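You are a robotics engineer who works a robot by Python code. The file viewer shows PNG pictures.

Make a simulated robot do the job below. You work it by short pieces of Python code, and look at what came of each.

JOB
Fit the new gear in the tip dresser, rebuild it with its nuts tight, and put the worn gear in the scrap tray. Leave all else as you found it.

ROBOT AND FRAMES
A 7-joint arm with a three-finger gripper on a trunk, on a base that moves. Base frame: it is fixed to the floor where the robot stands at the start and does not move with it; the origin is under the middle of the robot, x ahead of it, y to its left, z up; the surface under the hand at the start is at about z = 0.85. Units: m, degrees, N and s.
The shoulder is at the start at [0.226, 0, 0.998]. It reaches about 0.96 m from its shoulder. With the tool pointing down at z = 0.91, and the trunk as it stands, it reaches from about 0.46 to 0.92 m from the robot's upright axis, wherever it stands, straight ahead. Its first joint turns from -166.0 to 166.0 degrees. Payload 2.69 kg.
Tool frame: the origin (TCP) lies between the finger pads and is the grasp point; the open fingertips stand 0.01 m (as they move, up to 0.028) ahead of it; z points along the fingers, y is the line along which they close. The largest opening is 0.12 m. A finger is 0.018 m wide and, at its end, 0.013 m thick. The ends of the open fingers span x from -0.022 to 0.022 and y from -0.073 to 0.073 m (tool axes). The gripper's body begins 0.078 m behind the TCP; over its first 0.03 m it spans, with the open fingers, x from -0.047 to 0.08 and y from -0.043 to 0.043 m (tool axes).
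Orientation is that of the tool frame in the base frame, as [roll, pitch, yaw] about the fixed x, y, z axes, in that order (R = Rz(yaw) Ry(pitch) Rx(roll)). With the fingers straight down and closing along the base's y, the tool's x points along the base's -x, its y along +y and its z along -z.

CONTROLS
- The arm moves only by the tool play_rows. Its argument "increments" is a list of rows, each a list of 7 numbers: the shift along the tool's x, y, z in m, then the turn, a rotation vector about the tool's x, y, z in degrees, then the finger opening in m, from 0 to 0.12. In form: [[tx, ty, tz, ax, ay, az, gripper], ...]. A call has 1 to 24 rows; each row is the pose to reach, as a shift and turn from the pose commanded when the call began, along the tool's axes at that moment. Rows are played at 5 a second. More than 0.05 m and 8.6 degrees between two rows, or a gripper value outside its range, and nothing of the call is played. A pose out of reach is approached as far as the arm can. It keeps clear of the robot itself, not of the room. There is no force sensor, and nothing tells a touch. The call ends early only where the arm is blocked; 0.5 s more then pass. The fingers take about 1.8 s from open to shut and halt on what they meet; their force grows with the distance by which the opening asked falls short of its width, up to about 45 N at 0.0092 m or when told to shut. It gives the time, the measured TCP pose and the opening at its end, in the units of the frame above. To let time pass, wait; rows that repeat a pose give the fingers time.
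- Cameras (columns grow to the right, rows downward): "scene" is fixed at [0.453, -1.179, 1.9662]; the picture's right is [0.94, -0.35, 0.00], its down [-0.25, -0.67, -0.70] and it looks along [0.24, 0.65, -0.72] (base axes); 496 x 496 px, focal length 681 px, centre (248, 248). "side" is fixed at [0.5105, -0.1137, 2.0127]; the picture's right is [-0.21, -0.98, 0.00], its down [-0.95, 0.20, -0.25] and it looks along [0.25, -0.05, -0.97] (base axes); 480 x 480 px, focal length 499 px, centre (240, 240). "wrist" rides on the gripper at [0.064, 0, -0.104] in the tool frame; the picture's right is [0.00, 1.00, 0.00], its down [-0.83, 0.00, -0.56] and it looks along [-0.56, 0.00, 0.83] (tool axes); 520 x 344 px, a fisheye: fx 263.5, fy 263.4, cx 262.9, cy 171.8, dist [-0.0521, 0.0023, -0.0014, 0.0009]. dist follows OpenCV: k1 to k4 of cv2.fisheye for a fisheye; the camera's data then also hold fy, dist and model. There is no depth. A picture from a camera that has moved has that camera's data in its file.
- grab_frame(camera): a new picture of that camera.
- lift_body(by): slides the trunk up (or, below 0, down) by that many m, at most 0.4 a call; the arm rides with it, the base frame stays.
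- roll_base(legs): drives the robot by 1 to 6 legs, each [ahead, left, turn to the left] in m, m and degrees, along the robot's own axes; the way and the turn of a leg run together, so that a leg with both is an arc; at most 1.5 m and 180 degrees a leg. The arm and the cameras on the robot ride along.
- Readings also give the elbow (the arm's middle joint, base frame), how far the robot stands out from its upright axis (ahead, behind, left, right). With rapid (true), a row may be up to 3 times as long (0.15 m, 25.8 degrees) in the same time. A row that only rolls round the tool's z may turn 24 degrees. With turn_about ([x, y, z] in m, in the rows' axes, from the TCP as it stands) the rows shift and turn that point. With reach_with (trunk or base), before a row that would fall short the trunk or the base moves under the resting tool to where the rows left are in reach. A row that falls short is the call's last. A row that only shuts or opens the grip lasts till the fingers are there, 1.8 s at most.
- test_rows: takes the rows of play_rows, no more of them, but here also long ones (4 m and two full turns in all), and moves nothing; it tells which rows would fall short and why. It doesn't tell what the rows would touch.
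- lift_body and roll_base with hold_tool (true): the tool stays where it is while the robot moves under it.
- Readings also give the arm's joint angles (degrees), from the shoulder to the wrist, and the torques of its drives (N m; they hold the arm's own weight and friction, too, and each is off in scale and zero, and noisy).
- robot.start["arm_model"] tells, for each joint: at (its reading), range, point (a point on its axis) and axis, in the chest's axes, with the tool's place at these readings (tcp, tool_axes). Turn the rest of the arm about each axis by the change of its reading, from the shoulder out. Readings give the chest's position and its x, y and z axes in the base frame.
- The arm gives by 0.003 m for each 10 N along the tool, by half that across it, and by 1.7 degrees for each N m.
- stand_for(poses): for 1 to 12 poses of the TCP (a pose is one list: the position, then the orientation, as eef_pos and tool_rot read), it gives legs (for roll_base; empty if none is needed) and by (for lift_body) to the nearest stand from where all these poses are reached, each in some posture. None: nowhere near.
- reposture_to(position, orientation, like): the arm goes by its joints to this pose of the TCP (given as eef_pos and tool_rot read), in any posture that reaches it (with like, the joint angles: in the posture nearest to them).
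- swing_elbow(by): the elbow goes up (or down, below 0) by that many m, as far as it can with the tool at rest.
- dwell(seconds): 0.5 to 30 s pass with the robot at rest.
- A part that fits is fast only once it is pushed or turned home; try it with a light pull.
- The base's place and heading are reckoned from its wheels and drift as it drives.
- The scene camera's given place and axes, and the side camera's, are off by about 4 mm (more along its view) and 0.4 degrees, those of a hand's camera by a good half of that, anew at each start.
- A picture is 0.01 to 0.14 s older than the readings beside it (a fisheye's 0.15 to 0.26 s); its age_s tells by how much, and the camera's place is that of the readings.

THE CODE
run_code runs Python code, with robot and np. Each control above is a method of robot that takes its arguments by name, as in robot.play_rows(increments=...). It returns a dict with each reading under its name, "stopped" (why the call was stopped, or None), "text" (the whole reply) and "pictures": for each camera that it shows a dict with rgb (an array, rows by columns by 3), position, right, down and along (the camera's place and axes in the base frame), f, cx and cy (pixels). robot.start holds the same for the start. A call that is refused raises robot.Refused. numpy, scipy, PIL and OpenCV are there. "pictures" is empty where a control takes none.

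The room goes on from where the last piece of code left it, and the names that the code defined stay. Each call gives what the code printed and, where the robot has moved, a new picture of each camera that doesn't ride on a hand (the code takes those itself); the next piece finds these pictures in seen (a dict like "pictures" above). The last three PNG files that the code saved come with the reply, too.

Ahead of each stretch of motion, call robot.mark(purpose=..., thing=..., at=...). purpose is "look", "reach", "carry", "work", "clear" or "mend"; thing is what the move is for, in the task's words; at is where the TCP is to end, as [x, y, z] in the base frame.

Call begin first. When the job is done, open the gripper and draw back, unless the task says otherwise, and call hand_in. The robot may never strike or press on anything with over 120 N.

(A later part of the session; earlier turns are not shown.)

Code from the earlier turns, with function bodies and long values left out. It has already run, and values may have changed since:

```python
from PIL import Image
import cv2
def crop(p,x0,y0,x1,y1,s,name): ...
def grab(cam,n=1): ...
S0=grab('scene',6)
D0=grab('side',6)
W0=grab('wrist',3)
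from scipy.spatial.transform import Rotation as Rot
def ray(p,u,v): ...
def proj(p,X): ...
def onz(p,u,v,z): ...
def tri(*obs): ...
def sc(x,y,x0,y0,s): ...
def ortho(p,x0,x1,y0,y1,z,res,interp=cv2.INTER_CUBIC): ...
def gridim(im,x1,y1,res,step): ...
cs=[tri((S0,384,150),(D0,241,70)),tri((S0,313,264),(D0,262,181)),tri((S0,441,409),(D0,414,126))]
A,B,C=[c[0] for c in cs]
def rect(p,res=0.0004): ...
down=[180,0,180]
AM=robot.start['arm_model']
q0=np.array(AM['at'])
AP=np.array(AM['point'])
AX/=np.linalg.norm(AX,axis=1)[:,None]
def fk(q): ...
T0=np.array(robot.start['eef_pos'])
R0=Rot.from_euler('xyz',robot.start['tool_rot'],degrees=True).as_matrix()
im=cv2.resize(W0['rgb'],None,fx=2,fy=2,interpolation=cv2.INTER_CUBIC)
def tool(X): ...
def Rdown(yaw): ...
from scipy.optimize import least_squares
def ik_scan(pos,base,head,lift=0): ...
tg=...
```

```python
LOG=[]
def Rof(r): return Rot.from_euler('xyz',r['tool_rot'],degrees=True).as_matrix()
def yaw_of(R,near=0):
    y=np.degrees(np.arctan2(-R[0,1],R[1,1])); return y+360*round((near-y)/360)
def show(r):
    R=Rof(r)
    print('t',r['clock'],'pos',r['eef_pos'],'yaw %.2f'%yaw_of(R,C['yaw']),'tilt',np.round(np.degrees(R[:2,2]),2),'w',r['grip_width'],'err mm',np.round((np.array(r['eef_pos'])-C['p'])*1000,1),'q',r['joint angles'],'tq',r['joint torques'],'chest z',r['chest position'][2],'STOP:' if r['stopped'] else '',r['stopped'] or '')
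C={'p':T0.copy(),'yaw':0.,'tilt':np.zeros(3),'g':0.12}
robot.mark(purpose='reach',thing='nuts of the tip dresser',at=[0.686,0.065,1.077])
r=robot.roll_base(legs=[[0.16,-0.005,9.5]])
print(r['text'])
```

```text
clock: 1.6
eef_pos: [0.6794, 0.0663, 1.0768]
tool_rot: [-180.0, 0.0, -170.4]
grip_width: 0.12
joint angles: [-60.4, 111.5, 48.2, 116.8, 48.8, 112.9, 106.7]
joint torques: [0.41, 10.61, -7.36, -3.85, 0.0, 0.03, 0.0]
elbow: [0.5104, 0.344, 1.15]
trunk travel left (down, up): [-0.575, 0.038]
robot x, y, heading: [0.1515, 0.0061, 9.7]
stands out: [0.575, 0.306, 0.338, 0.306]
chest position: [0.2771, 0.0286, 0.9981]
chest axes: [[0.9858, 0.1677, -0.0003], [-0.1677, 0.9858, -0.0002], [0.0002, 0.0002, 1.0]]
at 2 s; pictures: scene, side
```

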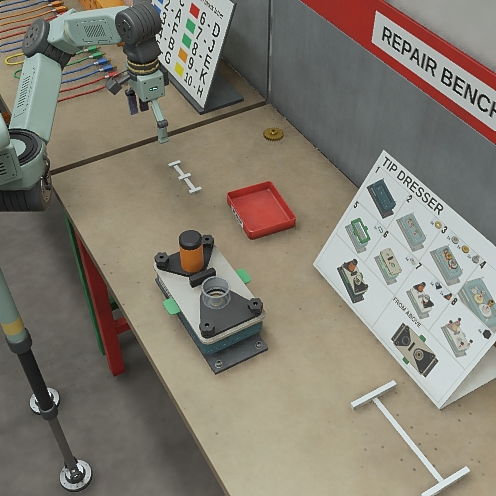

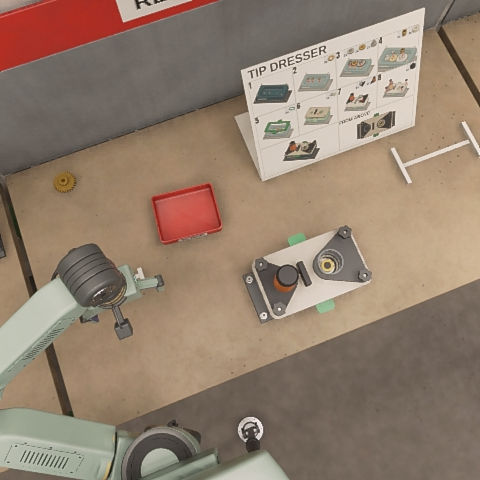

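```python
def Rc(yaw,tilt=np.zeros(3)): return Rot.from_rotvec(np.radians(tilt)).as_matrix()@Rdown(yaw)
def sync(r):
    R=Rof(r);C['p']=np.array(r['eef_pos']);C['yaw']=yaw_of(R,C['yaw'])
    C['tilt']=np.degrees(Rot.from_matrix(R@Rdown(C['yaw']).T).as_rotvec())
sync(r);LAST=r
def mkrows(S):
    R0=Rc(C['yaw'],C['tilt']);rows=[]
    for s in S:
        dy=s[3]-C['yaw']
        if np.allclose(s[4:7],C['tilt'],atol=1e-7): rv=np.array([0,0,-dy])
        else:
            rv=np.degrees(Rot.from_matrix(R0.T@Rc(s[3],s[4:7])).as_rotvec())
        rows.append([float(v) for v in (*(R0.T@(s[:3]-C['p'])),*rv,s[7])])
    return rows
def play(S,quiet=False,**kw):
    global LAST
    S=np.array(S,float)
    n=int(np.ceil(len(S)/24))
    for ch in np.array_split(S,n):
        r=robot.play_rows(increments=mkrows(ch),**kw);LAST=r
        C.update(p=ch[-1,:3].copy(),yaw=ch[-1,3],tilt=ch[-1,4:7].copy(),g=ch[-1,7])
        LOG.append((dict(C),{k:v for k,v in r.items() if k!='pictures'}))
        if r['stopped']:
            show(r);print(r['text']);raise RuntimeError('stopped')
    if not quiet: show(r)
    return r
def cur(): return np.r_[C['p'],C['yaw'],C['tilt'],C['g']]
def W(p=None,yaw=None,g=None,v=0.04,w=8.2,tilt=None,dz=None): return dict(p=p,yaw=yaw,g=g,v=v,w=w,tilt=tilt,dz=dz)
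def plan(*wps,sm=1.5):
    P=[cur()];T=[0.]
    for w in wps:
        s=P[-1].copy()
        if w['p'] is not None: s[:3]=w['p']
        if w['dz'] is not None: s[2]+=w['dz']
        if w['yaw'] is not None: s[3]=w['yaw']
        if w['tilt'] is not None: s[4:7]=w['tilt']
        if w['g'] is not None: s[7]=w['g']
        T.append(T[-1]+max(np.linalg.norm(s[:3]-P[-1][:3])/w['v'],np.hypot(s[3]-P[-1][3],np.linalg.norm(s[4:7]-P[-1][4:7]))/w['w'],1e-3));P.append(s)
    P=np.array(P);T=np.array(T);N=max(1,int(np.ceil(T[-1]+sm)));S=[]
    for k in range(1,N+1):
        t=k/N*(T[-1]+sm);ts=np.linspace(t-sm,t,41)
        s=np.array([np.interp(ts,T,P[:,j]).mean() for j in range(8)])
        s[7]=P[min(len(P)-1,max(1,np.searchsorted(T,t-sm/2))),7];S.append(s)
    S[-1]=P[-1]
    return np.array(S)
def go(*wps,sm=1.5,**kw): return play(plan(*wps,sm=sm),**kw)
def grip(g,**kw):
    s=cur();s[7]=g;return play([s],**kw)
VIEWS={}
def snap(name,n=2,save='w.png',s=2):
    p=grab('wrist',n)
    p['T']=np.array(LAST['eef_pos']);p['R']=Rof(LAST);p['w']=LAST['grip_width'];VIEWS[name]=p
    if save: crop(p,0,0,520,344,s,save)
    return p
W0['T']=T0;W0['R']=R0;VIEWS['start']=W0
snap('stand',save='a.png')
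robot.mark(purpose='reach',thing='near right nut',at=[0.651,-0.417,1.03])
S=plan(W([0.66,-0.30,1.077],-50,g=0.05,tilt=[0,0,0]),W([0.651,-0.417,1.03],-65))
print(len(S),robot.test_rows(increments=mkrows(S))['text'])
```

```text
14 every row is in reach
at 2 s; pictures: scene, side, a.png
```

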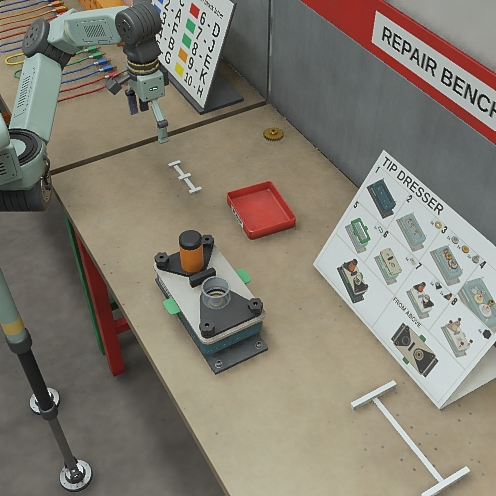

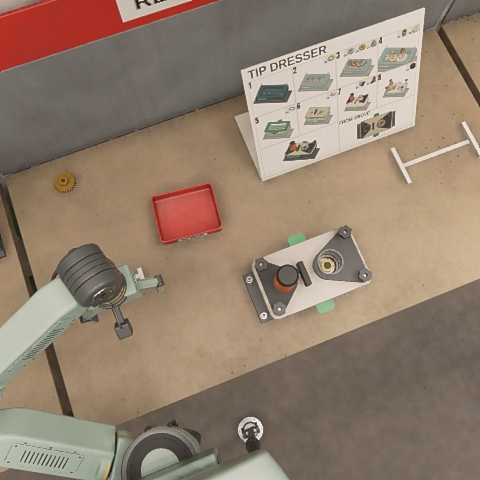

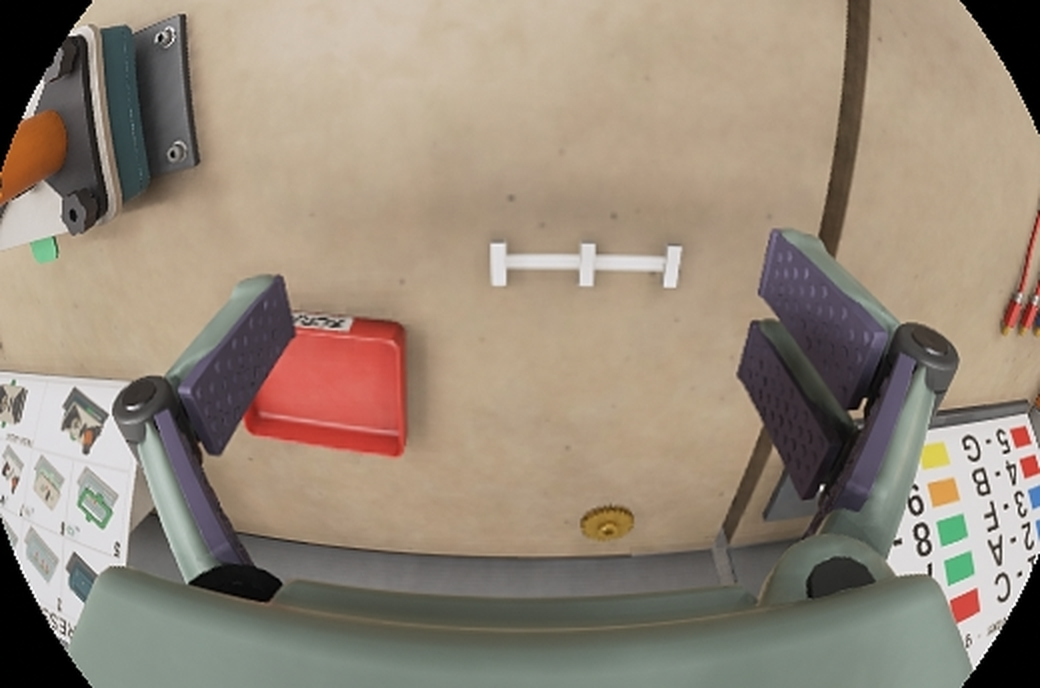

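```python
r=play(S)
p=snap('NRhov',save='a.png')
print(p['position'],p['R'].T@(p['position']-p['T']),p['R'].T@p['along'])
```

```text
t 4.8 pos [0.6502, -0.4176, 1.0296] yaw -64.90 tilt [-0.13  0.05] w 0.0499 err mm [-0.8 -0.6 -0.4] q [24.9, 115.6, 78.9, 78.9, 66.1, 104.7, 145.0] tq [0.02, 16.68, -9.68, -1.66, 0.03, -0.06, -0.08] chest z 0.9984  
[ 0.6224 -0.3596  1.132 ] [ 0.0645 -0.0007 -0.1023] [-0.5558  0.0027  0.8313]
at 5 s; pictures: scene, side, a.png
```

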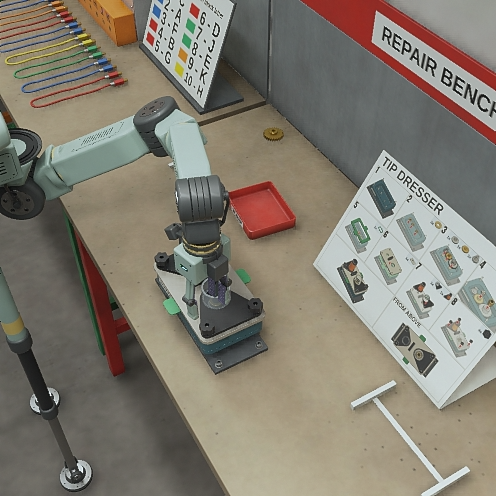

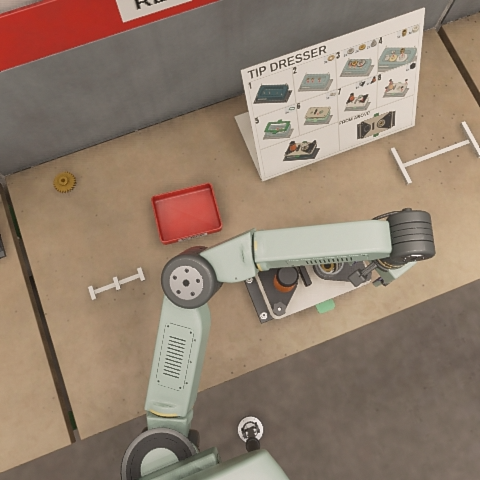

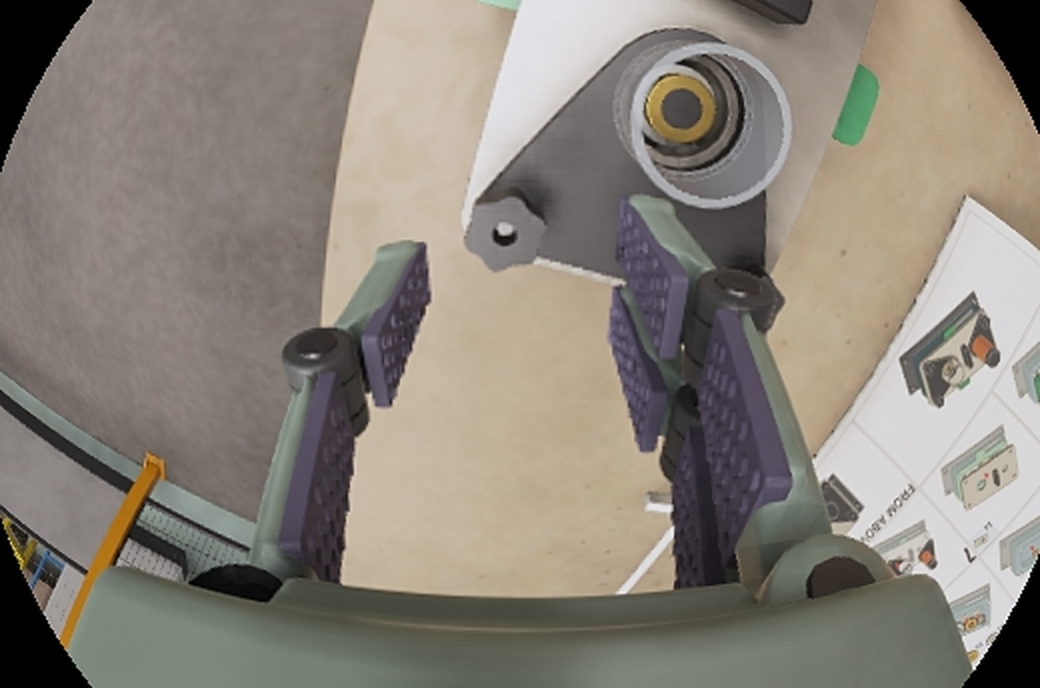

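```python
for i in range(4):
    g=robot.grab_frame(camera='wrist');w=g['pictures']['wrist']
    print({k:v for k,v in g.items() if k not in('pictures','text')},w['position'],w['along'],w['right'],w['age_s'])
print(g['text'])
for k,v in VIEWS.items(): print(k,v['R'].T@(v['position']-v['T']),v['R'].T@v['along'],v['R'].T@v['right'])
p=VIEWS['NRhov']
crop(p,215,75,295,155,10,'a.png')
def oview(p,c,z,half=0.03,res=0.0001,step=0.01,name=None):
    im=ortho(p,c[0]-half,c[0]+half,c[1]-half,c[1]+half,z,res)
    if step:
        H=im.shape[0];ov=im.copy()
        for k in np.arange(-np.floor(half/step),np.floor(half/step)+1):
            i=int(round((half+k*step)/res));col=(255,0,0) if k==0 else (0,120,255)
            cv2.line(ov,(0,i),(H,i),col,1);cv2.line(ov,(i,0),(i,H),col,1)
        im=cv2.addWeighted(im,0.6,ov,0.4,0)
    if name: Image.fromarray(im).save(name)
    return im
print(onz(p,252,116.5,0.955))
Image.fromarray(np.hstack([oview(p,(0.651,-0.417),0.955),oview(D0,(0.651,-0.417),0.955)])).save('b.png')
```

```text
{'stopped': None, 'taken': ''} [ 0.6224 -0.3596  1.132 ] [ 0.2363 -0.5015 -0.8323] [ 0.9032  0.4291 -0.0021] 0.208
{'stopped': None, 'taken': ''} [ 0.6224 -0.3596  1.132 ] [ 0.2363 -0.5015 -0.8323] [ 0.9032  0.4291 -0.0021] 0.208
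{'stopped': None, 'taken': ''} [ 0.6224 -0.3596  1.132 ] [ 0.2363 -0.5015 -0.8323] [ 0.9032  0.4291 -0.0021] 0.208
{'stopped': None, 'taken': ''} [ 0.6224 -0.3596  1.132 ] [ 0.2363 -0.5015 -0.8323] [ 0.9032  0.4291 -0.0021] 0.208
taken
start [ 0.0636 -0.0011 -0.1048] [-0.5565  0.0032  0.8308] [ 0.0044  1.     -0.0009]
stand [ 0.0643 -0.0003 -0.1049] [-0.5543  0.0037  0.8323] [ 0.0061  1.     -0.0004]
NRhov [ 0.0645 -0.0007 -0.1023] [-0.5558  0.0027  0.8313] [0.0054 0.9999 0.0004]
[ 0.6451 -0.4264  0.955 ]
at 5 s; pictures: a.png, b.png
```

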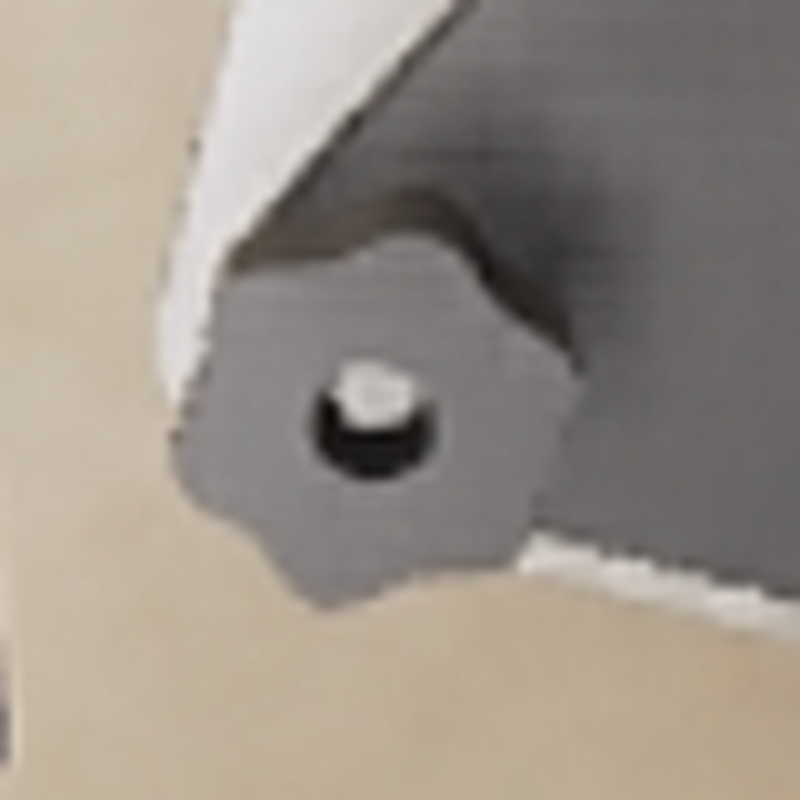

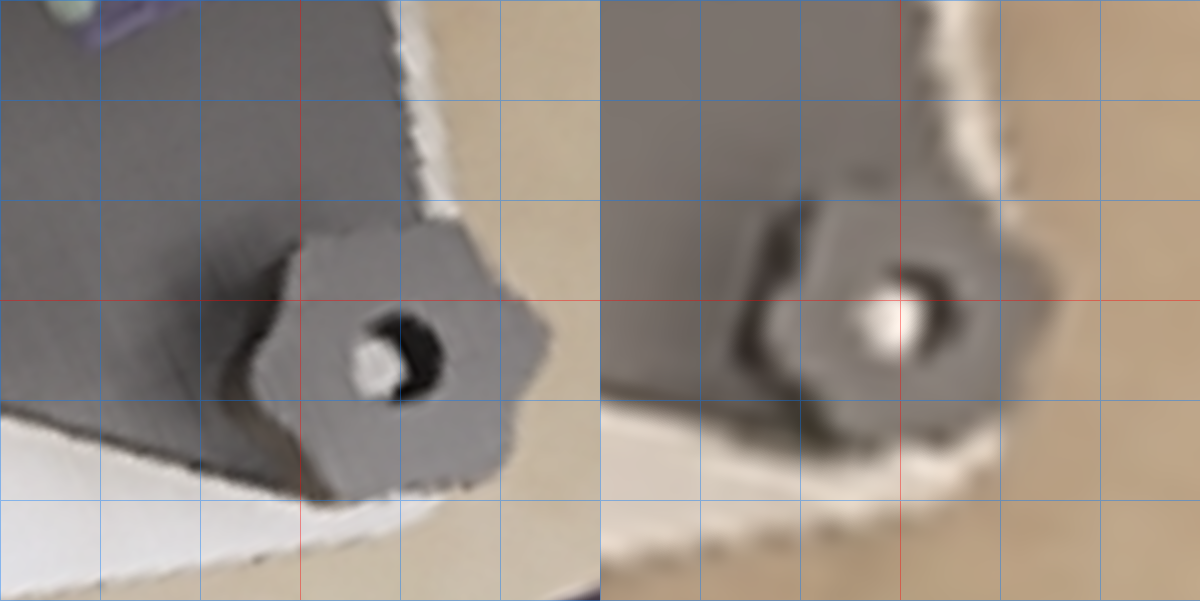

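```python
def nomcam():
    ps=np.mean([v['R'].T@(v['position']-v['T']) for v in VIEWS.values()],0)
    Rm=Rot.from_matrix([v['R'].T@np.stack([v['right'],v['down'],v['along']],1) for v in VIEWS.values()]).mean().as_matrix()
    return ps,Rm
HE=list(nomcam());print(HE)
def camat(p,T,R,he=None):
    he=he or HE;q=dict(p);M=R@he[1];q.update(position=T+R@he[0],right=M[:,0],down=M[:,1],along=M[:,2]);return q
def toolcam(p): return camat(p,np.zeros(3),np.eye(3))
def zoomgrid(p,x0,y0,x1,y1,s,st=10):
    im=cv2.resize(p['rgb'][y0:y1,x0:x1],None,fx=s,fy=s,interpolation=cv2.INTER_CUBIC);ov=im.copy()
    for x in range((x0//st+1)*st,x1,st):
        c=int((x-x0+.5)*s);cv2.line(ov,(c,0),(c,im.shape[0]),(0,255,255),1)
    for y in range((y0//st+1)*st,y1,st):
        c=int((y-y0+.5)*s);cv2.line(ov,(0,c),(im.shape[1],c),(0,255,255),1)
    im=cv2.addWeighted(im,.75,ov,.25,0)
    for x in range((x0//st+1)*st,x1,st): cv2.putText(im,str(x),(int((x-x0+.5)*s)-12,10),0,0.38,(255,0,0),1)
    for y in range((y0//st+1)*st,y1,st): cv2.putText(im,str(y),(0,int((y-y0+.5)*s)+4),0,0.38,(255,0,0),1)
    return im
Image.fromarray(np.hstack([zoomgrid(p,135,90,225,230,6),zoomgrid(p,298,90,398,230,6)])).save('a.png')
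q=VIEWS['stand']
Image.fromarray(np.hstack([zoomgrid(q,55,105,155,255,6),zoomgrid(q,362,105,482,255,6)])).save('b.png')
```

```text
[array([ 0.0641, -0.0007, -0.104 ]), array([[ 0.0053, -0.8315, -0.5556],
       [ 1.    ,  0.0042,  0.0032],
       [-0.0003, -0.5556,  0.8315]])]
at 5 s; pictures: a.png, b.png
```

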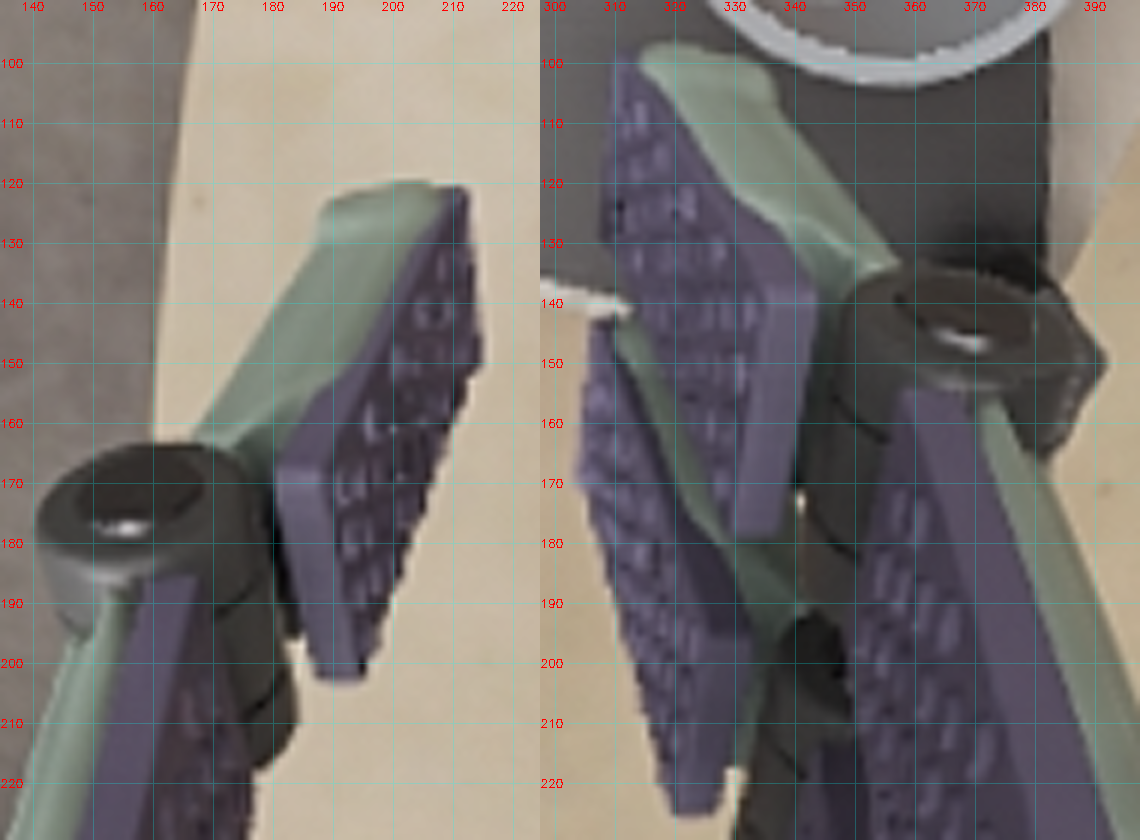

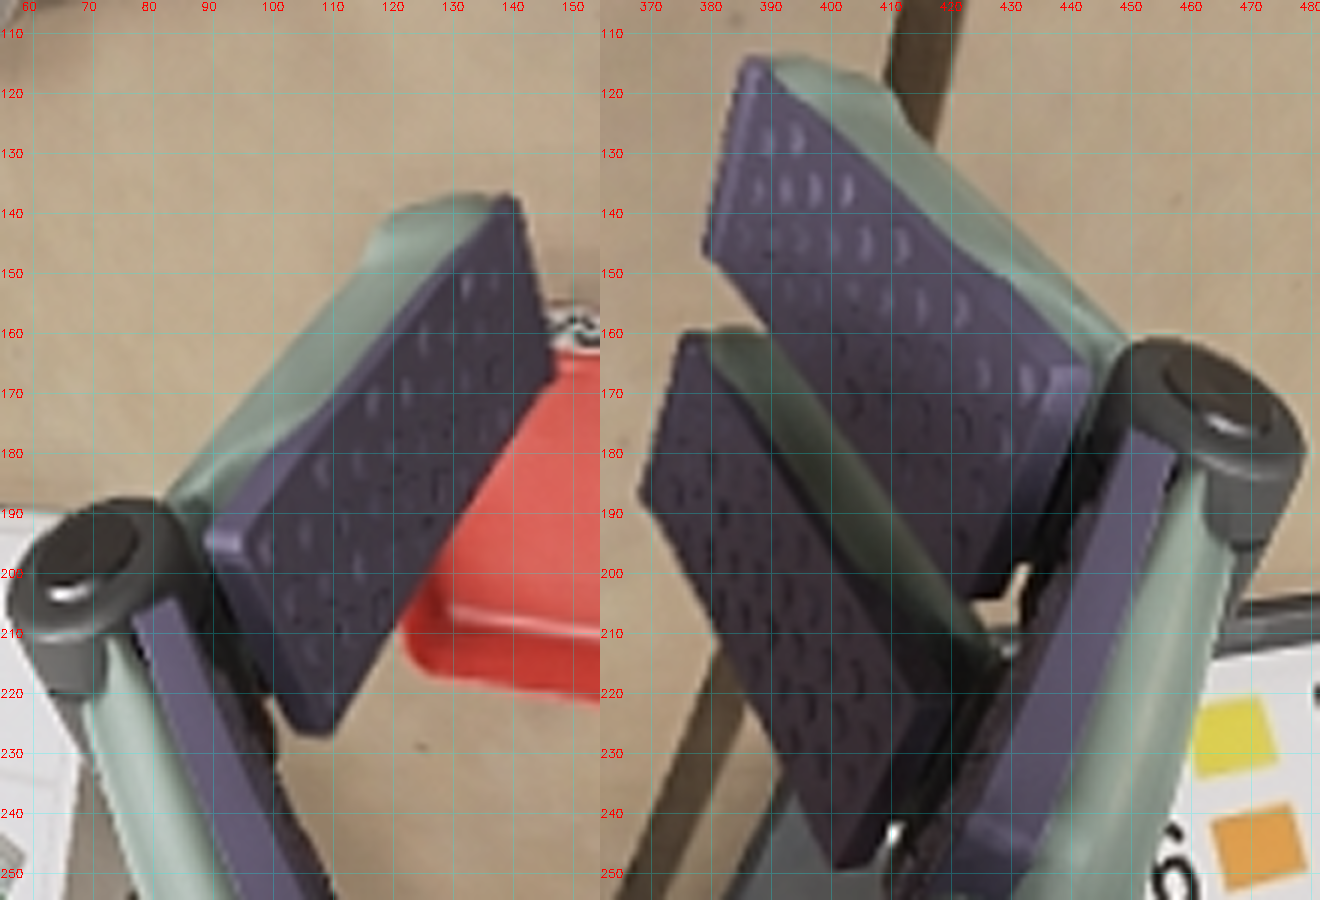

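```python
padobs=[# (u,v,x,side,width,which)
(212.5,120.7,.009,-1,.05,'t'),(215,150,-.009,-1,.05,'t'),(189.5,169,.009,-1,.05,'b'),(195,203,-.009,-1,.05,'b'),
(310,98.5,.022,1,.05,'t'),(307.3,130,.004,1,.05,'t'),(306,143,-.004,1,.05,'t'),(303.7,169.5,-.022,1,.05,'t'),(335.5,139,.022,1,.05,'b'),(329.3,178.5,.004,1,.05,'b'),(326,197,-.004,1,.05,'b'),(319.5,225,-.022,1,.05,'b'),
(140.8,137,.009,-1,.12,'t'),(147.8,167.5,-.009,-1,.12,'t'),(95,195,.009,-1,.12,'b'),(109.5,227.5,-.009,-1,.12,'b'),
(385.5,114,.022,1,.12,'t'),(378.3,147.3,.004,1,.12,'t'),(375,160,-.004,1,.12,'t'),(368,187.5,-.022,1,.12,'t'),(437,167,.022,1,.12,'b'),(414.5,222.5,-.004,1,.12,'b'),(401,249,-.022,1,.12,'b')]
HE0=nomcam()
def heof(x): return [HE0[0]+x[:3]*1e-3,Rot.from_rotvec(np.radians(x[3:6])).as_matrix()@HE0[1]]
def padres(x):
    c=camat(W0,np.zeros(3),np.eye(3),heof(x));o=[]
    for u,v,xx,sd,w,wh in padobs:
        z=(0.010 if w>.1 else x[6]*1e-3)-(x[7]*1e-3 if wh=='b' else 0)
        y=sd*(w/2+(x[8] if w>.1 else x[9])*1e-3)
        o+=list(proj(c,[xx,y,z])[0]-[u,v])
    return np.r_[np.array(o)/0.7,x[:3]/2,x[3:6]/0.25]
f=least_squares(padres,np.r_[np.zeros(6),26,35,0,0]);print(f.x,np.sqrt(np.diag(np.linalg.inv(f.jac.T@f.jac))));print(f.fun[:-6].reshape(-1,2).T*.7)
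HE=heof(f.x)
c=toolcam(p)
def onx(c,u,v,x):
    o,d=ray(c,u,v);return o+d*(x-o[0])/d[0]
print('knuckle thumb',onx(c,140.5,176,.009),onx(c,178,171,.009),onx(c,158,171,.009),'tip outer',onx(c,188,125,.009))
print('knuckle pair',onx(c,385,147,.022),onx(c,348,141,.022),onx(c,336,103,.022))
pc=camat(p,C['p']+[-.0004,-.0003,0],Rc(C['yaw']))
print(onz(pc,252,116.5,0.955))
```

```text
[-2.1387  0.8647 -0.5369 -0.2938  0.8037 -0.1957 28.6362 49.2367  2.5741  2.0018] [0.3765 0.3645 0.7462 0.1296 0.1665 0.1133 0.2779 0.4037 0.3552 0.183 ]
[[-1.2719 -1.3328  0.8639  1.5921  1.4496  1.5682  1.6582  1.1866 -0.9839 -1.3096 -0.883  -0.5154 -0.5995 -0.9517 -0.0042  0.5274 -0.177   0.4487
   0.663   0.6062 -0.4814 -0.2172 -1.2726]
 [-0.0126 -0.5607 -0.5078  1.2474  0.312  -0.6179 -0.8497 -0.7022 -0.0919  1.2084 -1.4407  1.3638  0.0631 -1.0863 -0.2151  1.4088  1.1234 -0.7229
  -0.4153 -1.0364  0.0953 -1.1137  1.4229]]
knuckle thumb [ 0.009  -0.0468 -0.0261] [ 0.009  -0.0316 -0.0224] [ 0.009  -0.0402 -0.0225] tip outer [ 0.009  -0.039   0.0233]
knuckle pair [ 0.022   0.0459 -0.0257] [ 0.022   0.0319 -0.022 ] [0.022  0.0393 0.0235]
[ 0.6478 -0.4258  0.955 ]
at 5 s; pictures: none, as the robot has not moved
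```

```python
robot.mark(purpose='reach',thing='near right nut',at=[0.6465,-0.426,0.97])
r=go(W([0.6465,-0.426,0.995],-81.7,v=0.02))
p=snap('NRlow',save='a.png')
Image.fromarray(zoomgrid(p,215,80,315,180,9)).save('b.png')
Image.fromarray(zoomgrid(VIEWS['NRhov'],215,70,315,170,9)).save('c.png')
```

```text
t 6.0 pos [0.646, -0.4241, 0.995] yaw -81.70 tilt [-0.01  0.1 ] w 0.0499 err mm [-0.5  1.9  0. ] q [25.5, 111.6, 79.1, 81.9, 69.6, 103.1, 159.6] tq [0.56, 17.19, -9.59, -1.42, 0.01, -0.07, 0.01] chest z 0.9984
at 6 s; pictures: scene, side, a.png, b.png, c.png
```

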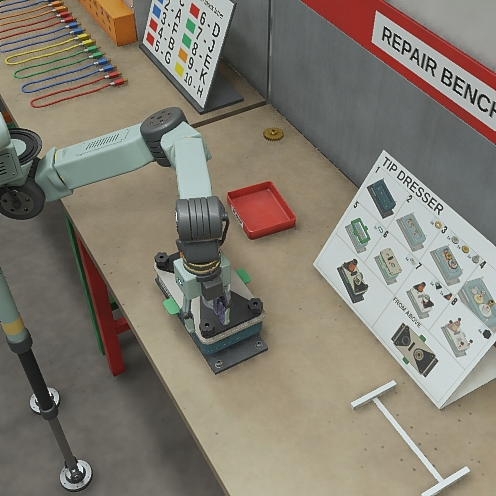

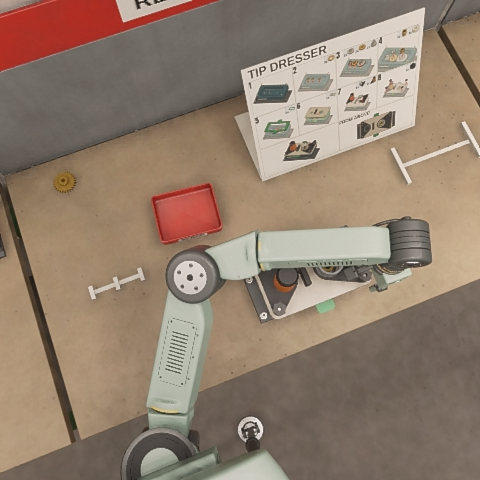

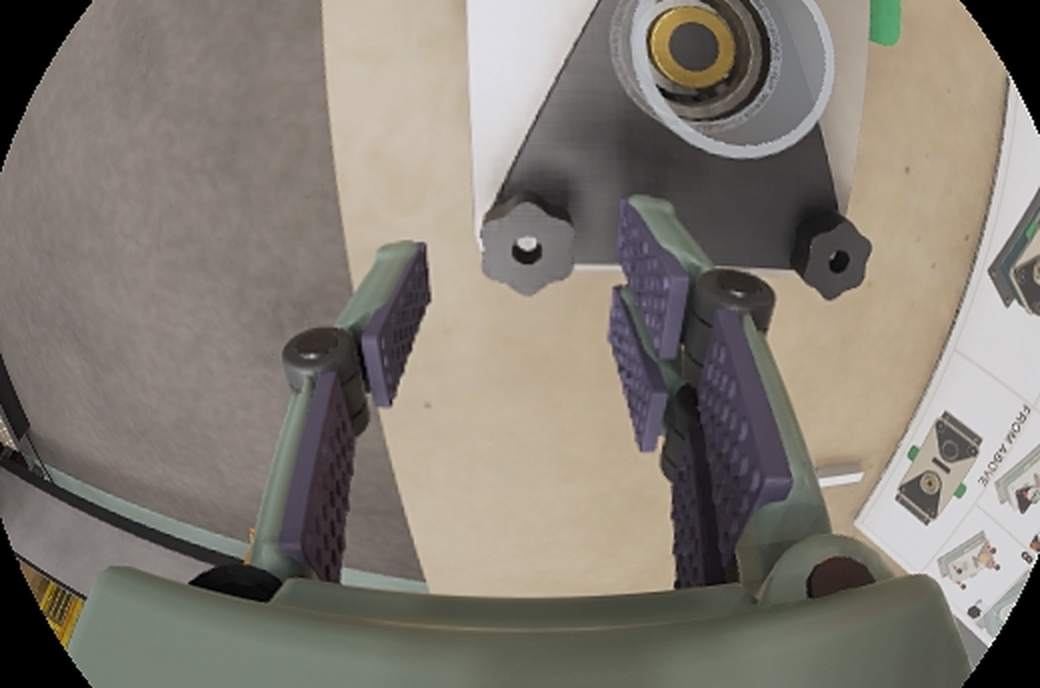

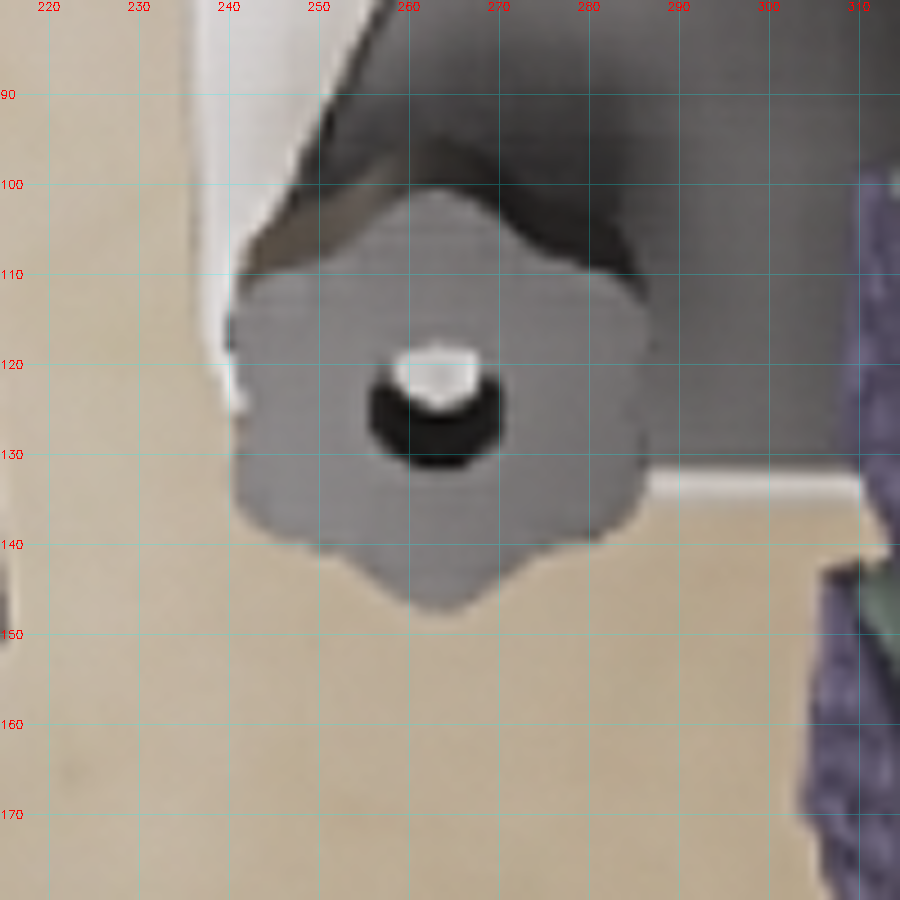

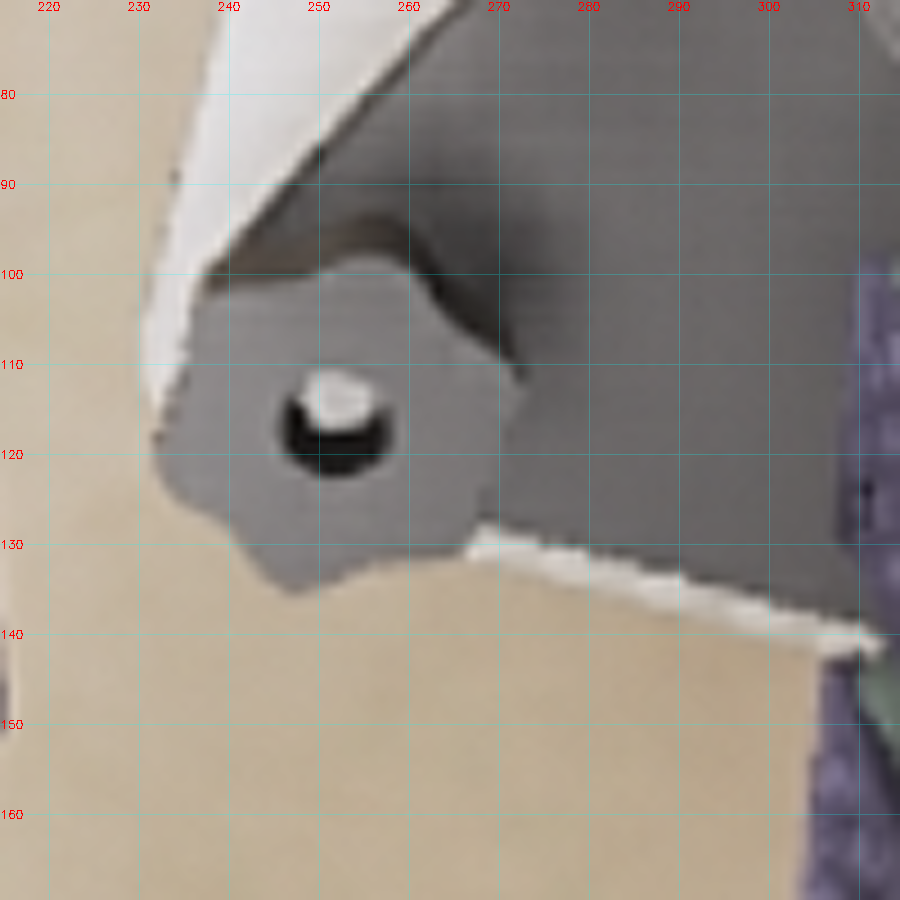

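```python
p['C']=dict(C);VIEWS['NRhov']['C']=dict(p=np.array([0.651,-0.417,1.03]),yaw=-65,tilt=np.zeros(3))
def cc(v,he=None): return camat(v,v['C']['p'],Rc(v['C']['yaw'],v['C']['tilt']),he)
for he in (HE0,HE):
    a=cc(VIEWS['NRhov'],he);b=cc(p,he)
    print(tri((a,252,116.4),(b,263.2,124.7)))
    for z in (0.95,0.955,0.96):
        n=onz(b,263.2,124.7,z);f_=onz(b,419,129.7,z);print(z,n,f_,np.linalg.norm(n-f_),onz(a,252,116.4,z),'width',np.linalg.norm(onz(b,263,100.3,z)-onz(b,263.5,147.7,z)))
b=cc(p)
for z in (0.935,0.938,0.941,0.944): print(z,onz(b,263,100.3,0.955),onz(b,262.5,94.5,z),'stud',onz(b,263.2,120.3,z+.004))
Image.fromarray(zoomgrid(p,385,90,455,160,12)).save('b.png')
```

```text
(array([ 0.6476, -0.4308,  0.9422]), [0.001, 0.001])
0.95 [ 0.6465 -0.4266  0.95  ] [ 0.756  -0.4088  0.95  ] 0.11099627986910474 [ 0.6472 -0.4287  0.95  ] width 0.03211228802413031
0.955 [ 0.6461 -0.4245  0.955 ] [ 0.752  -0.4072  0.955 ] 0.10727145948935934 [ 0.6465 -0.4268  0.955 ] width 0.031034661773830848
0.96 [ 0.6458 -0.4223  0.96  ] [ 0.748  -0.4057  0.96  ] 0.10354663910961406 [ 0.6459 -0.4249  0.96  ] width 0.029957035523531402
(array([ 0.6488, -0.4278,  0.9472]), [0.0005, 0.0005])
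0.95 [ 0.6483 -0.4262  0.95  ] [ 0.758  -0.4083  0.95  ] 0.11117922165133709 [ 0.6488 -0.4273  0.95  ] width 0.031846714650394646
0.955 [ 0.6479 -0.4242  0.955 ] [ 0.754  -0.4068  0.955 ] 0.107461657040235 [ 0.6481 -0.4255  0.955 ] width 0.030781837440375607
0.96 [ 0.6476 -0.4221  0.96  ] [ 0.7499 -0.4053  0.96  ] 0.10374409242913314 [ 0.6475 -0.4236  0.96  ] width 0.029716960230356512
0.935 [ 0.6455 -0.4091  0.955 ] [ 0.6456 -0.4113  0.935 ] stud [ 0.6486 -0.4277  0.939 ]
0.938 [ 0.6455 -0.4091  0.955 ] [ 0.6455 -0.4105  0.938 ] stud [ 0.6484 -0.4265  0.942 ]
0.941 [ 0.6455 -0.4091  0.955 ] [ 0.6453 -0.4096  0.941 ] stud [ 0.6482 -0.4253  0.945 ]
0.944 [ 0.6455 -0.4091  0.955 ] [ 0.6452 -0.4088  0.944 ] stud [ 0.648  -0.4241  0.948 ]
at 6 s; pictures: b.png
```

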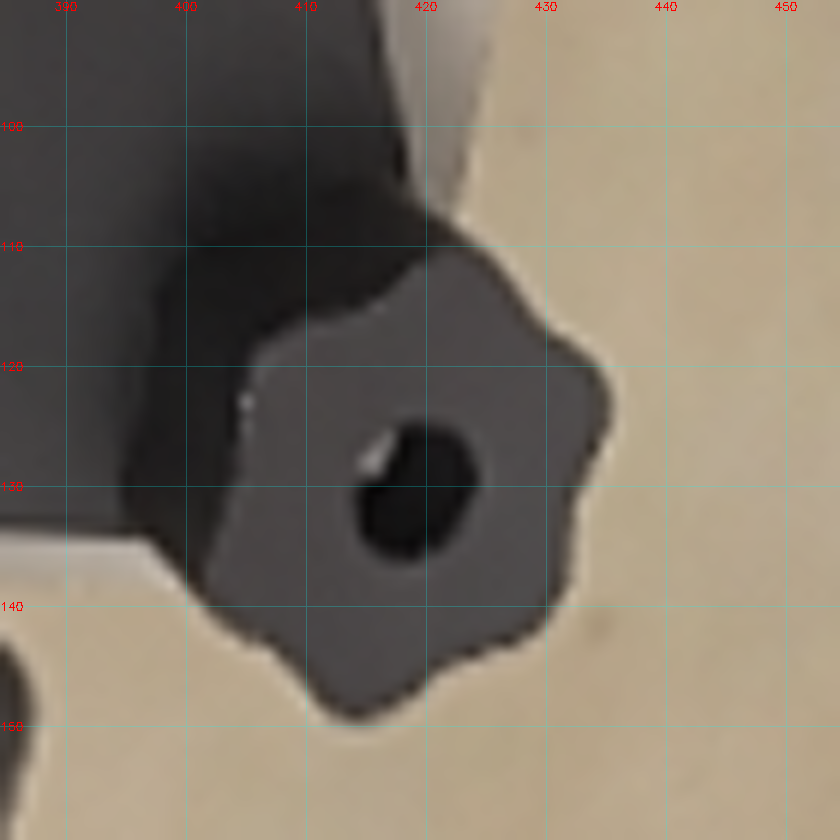

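```python
def snap(name,n=2,save='w.png',s=2):
    p=grab('wrist',n)
    p['T']=np.array(LAST['eef_pos']);p['R']=Rof(LAST);p['w']=LAST['grip_width'];p['C']={k:np.copy(v) for k,v in C.items()};p['q']=LAST['joint angles'];p['chest']=LAST['chest position'];VIEWS[name]=p
    if save: crop(p,0,0,520,344,s,save)
    return p
robot.mark(purpose='reach',thing='near right nut',at=[0.647,-0.4228,0.9755])
r=go(W([0.647,-0.4228,0.9755],v=0.015),sm=1)
a=snap('NRat',save=None)
r=grip(0.0)
b=snap('NRgrip',save=None)
Image.fromarray(np.hstack([zoomgrid(a,195,85,335,215,4),zoomgrid(b,195,85,335,215,4)])).save('a.png')
```

```text
t 7.5 pos [0.6467, -0.4214, 0.9752] yaw -81.60 tilt [-0.01  0.1 ] w 0.0499 err mm [-0.3  1.4 -0.3] q [24.5, 110.1, 79.8, 84.3, 70.5, 101.5, 158.7] tq [-0.18, 17.59, -9.92, -1.41, -0.04, -0.1, -0.05] chest z 0.9984  
t 8.7 pos [0.6472, -0.4213, 0.9753] yaw -81.60 tilt [-0.1  -0.01] w 0.0284 err mm [ 0.2  1.5 -0.2] q [24.5, 110.1, 79.8, 84.3, 70.5, 101.5, 158.7] tq [0.58, 17.4, -10.23, -0.92, -0.4, -0.16, -0.01] chest z 0.9984
at 9 s; pictures: scene, side, a.png
```

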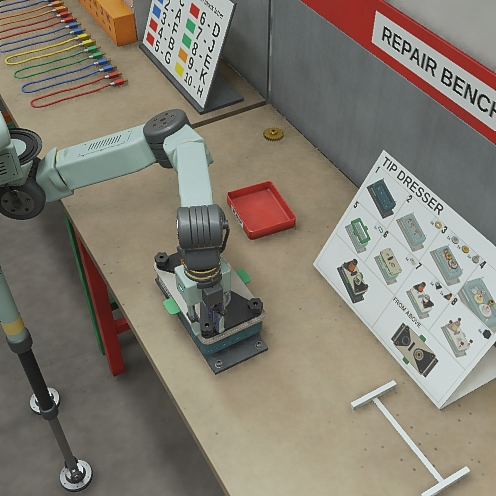

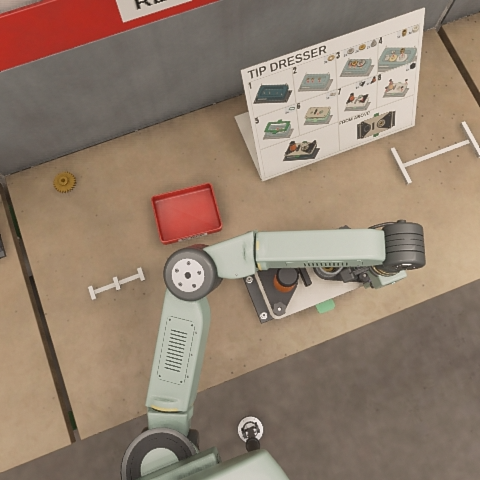

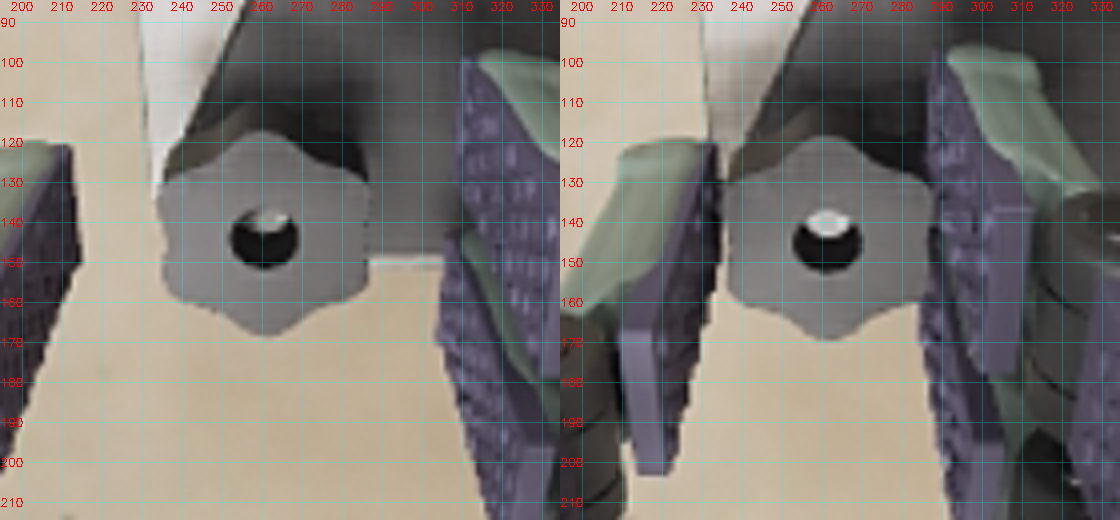

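```python
def spin(dy,step=22,dz=0,first=None,**kw):
    s0=cur();a=abs(dy);pts=[]
    if first: pts=[x for x in first if x<a]
    b=pts[-1] if pts else 0;n=int(np.ceil((a-b)/step));pts+=list(b+(a-b)*np.arange(1,n+1)/n)
    S=[]
    for x in pts:
        s=s0.copy();s[3]+=np.sign(dy)*x;s[2]+=dz*x/a;S.append(s)
    return play(S,**kw)
robot.mark(purpose='work',thing='near right nut',at=list(C['p']))
r=spin(60,first=[6,18,36],step=24)
c=snap('NRt60',save='b.png')
Image.fromarray(np.hstack([zoomgrid(b,195,85,335,215,4),zoomgrid(c,195,85,335,215,4)])).save('a.png')
```

```text
t 9.9 pos [0.6463, -0.4233, 0.9759] yaw -21.70 tilt [-0.09  0.04] w 0.0284 err mm [-0.7 -0.5  0.4] q [24.1, 113.8, 83.7, 84.0, 66.7, 98.2, 100.1] tq [0.47, 15.97, -10.11, -1.81, -0.45, -0.06, -0.01] chest z 0.9976
at 10 s; pictures: scene, side, b.png, a.png
```

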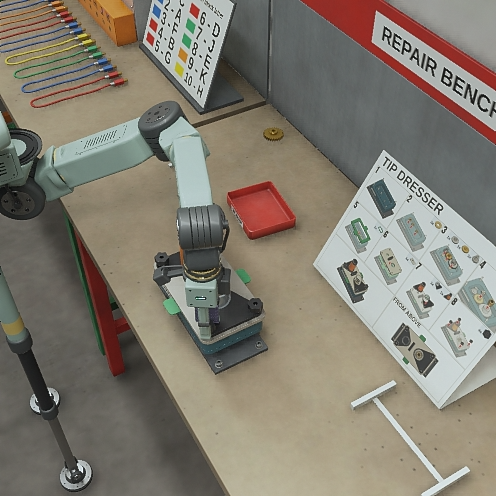

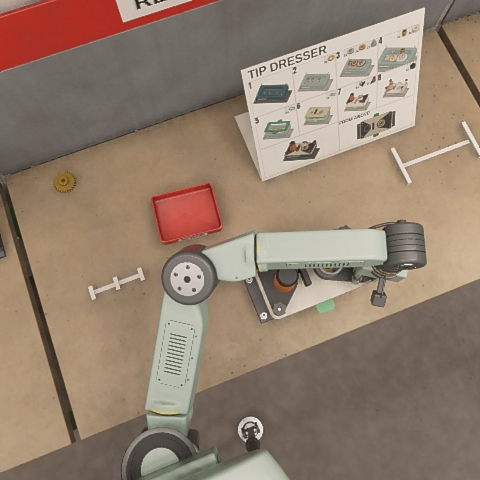

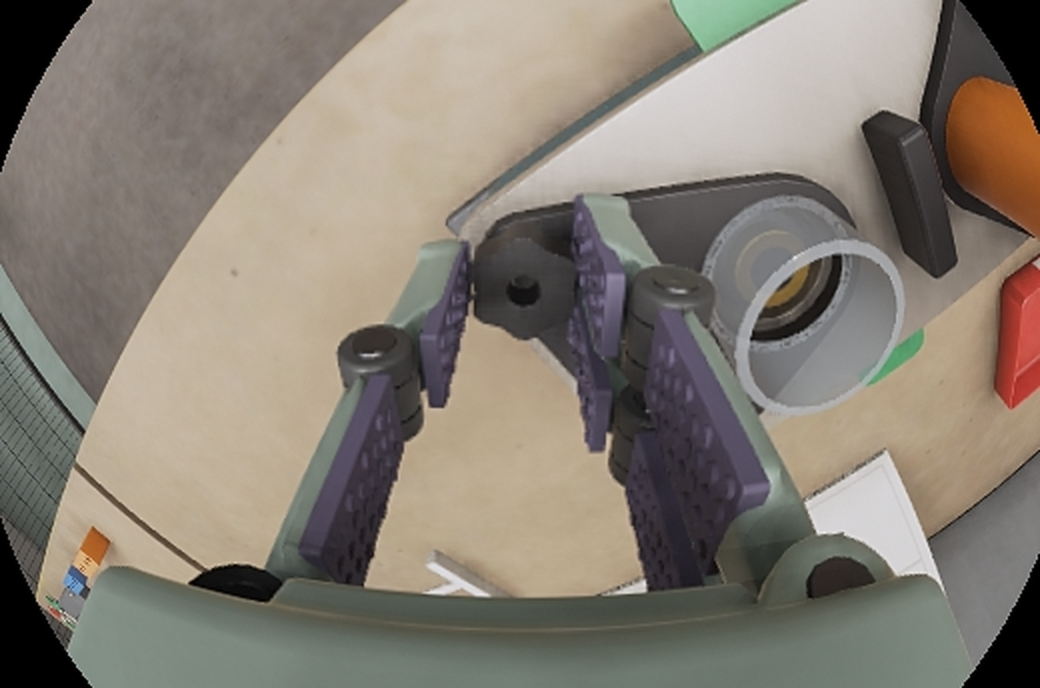

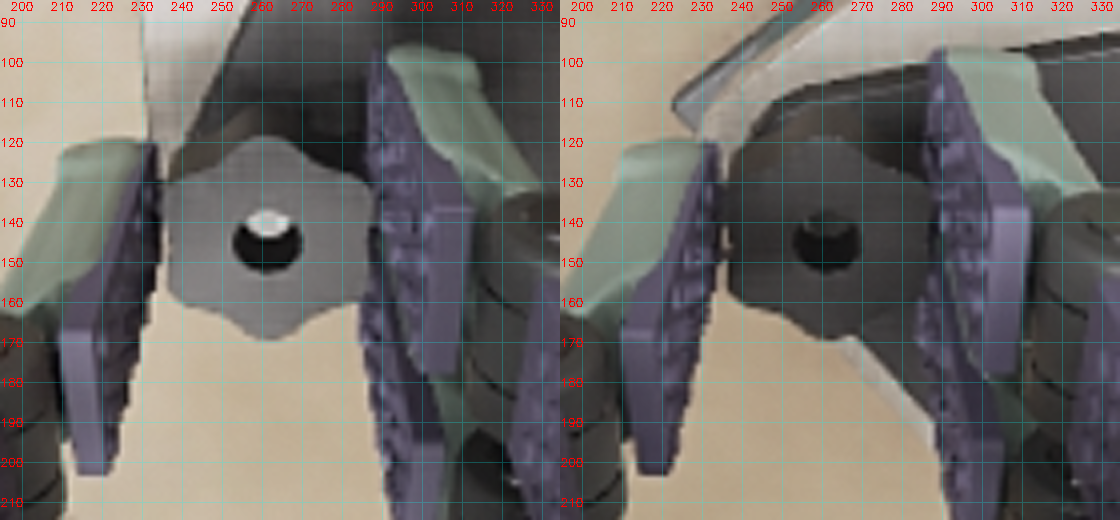

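```python
try:
    r=spin(120,step=24,dz=0.0008)
except robot.Refused as e:
    print('refused',e); r=spin(120,step=24)
d=snap('NRt180',save='a.png')
r=spin(120,step=24)
e=snap('NRt300',save='b.png')
Image.fromarray(np.hstack([zoomgrid(d,195,85,335,215,4),zoomgrid(e,195,85,335,215,4)])).save('c.png')
```

```text
t 11.3 pos [0.6493, -0.4237, 0.9768] yaw 98.60 tilt [ 0.24 -0.27] w 0.0279 err mm [ 2.3 -0.9  0.5] q [23.9, 114.1, 83.7, 84.1, 66.8, 97.8, -19.9] tq [1.27, 16.66, -10.73, 0.2, -1.54, 0.81, -0.05] chest z 0.9971  
t 12.9 pos [0.6474, -0.422, 0.9774] yaw 218.70 tilt [0.31 0.25] w 0.0279 err mm [0.4 0.8 1.1] q [24.2, 114.3, 84.1, 84.0, 66.5, 98.2, -140.1] tq [2.86, 16.28, -10.46, -1.79, -0.76, -1.02, -0.05] chest z 0.9978
at 13 s; pictures: scene, side, a.png, b.png, c.png
```

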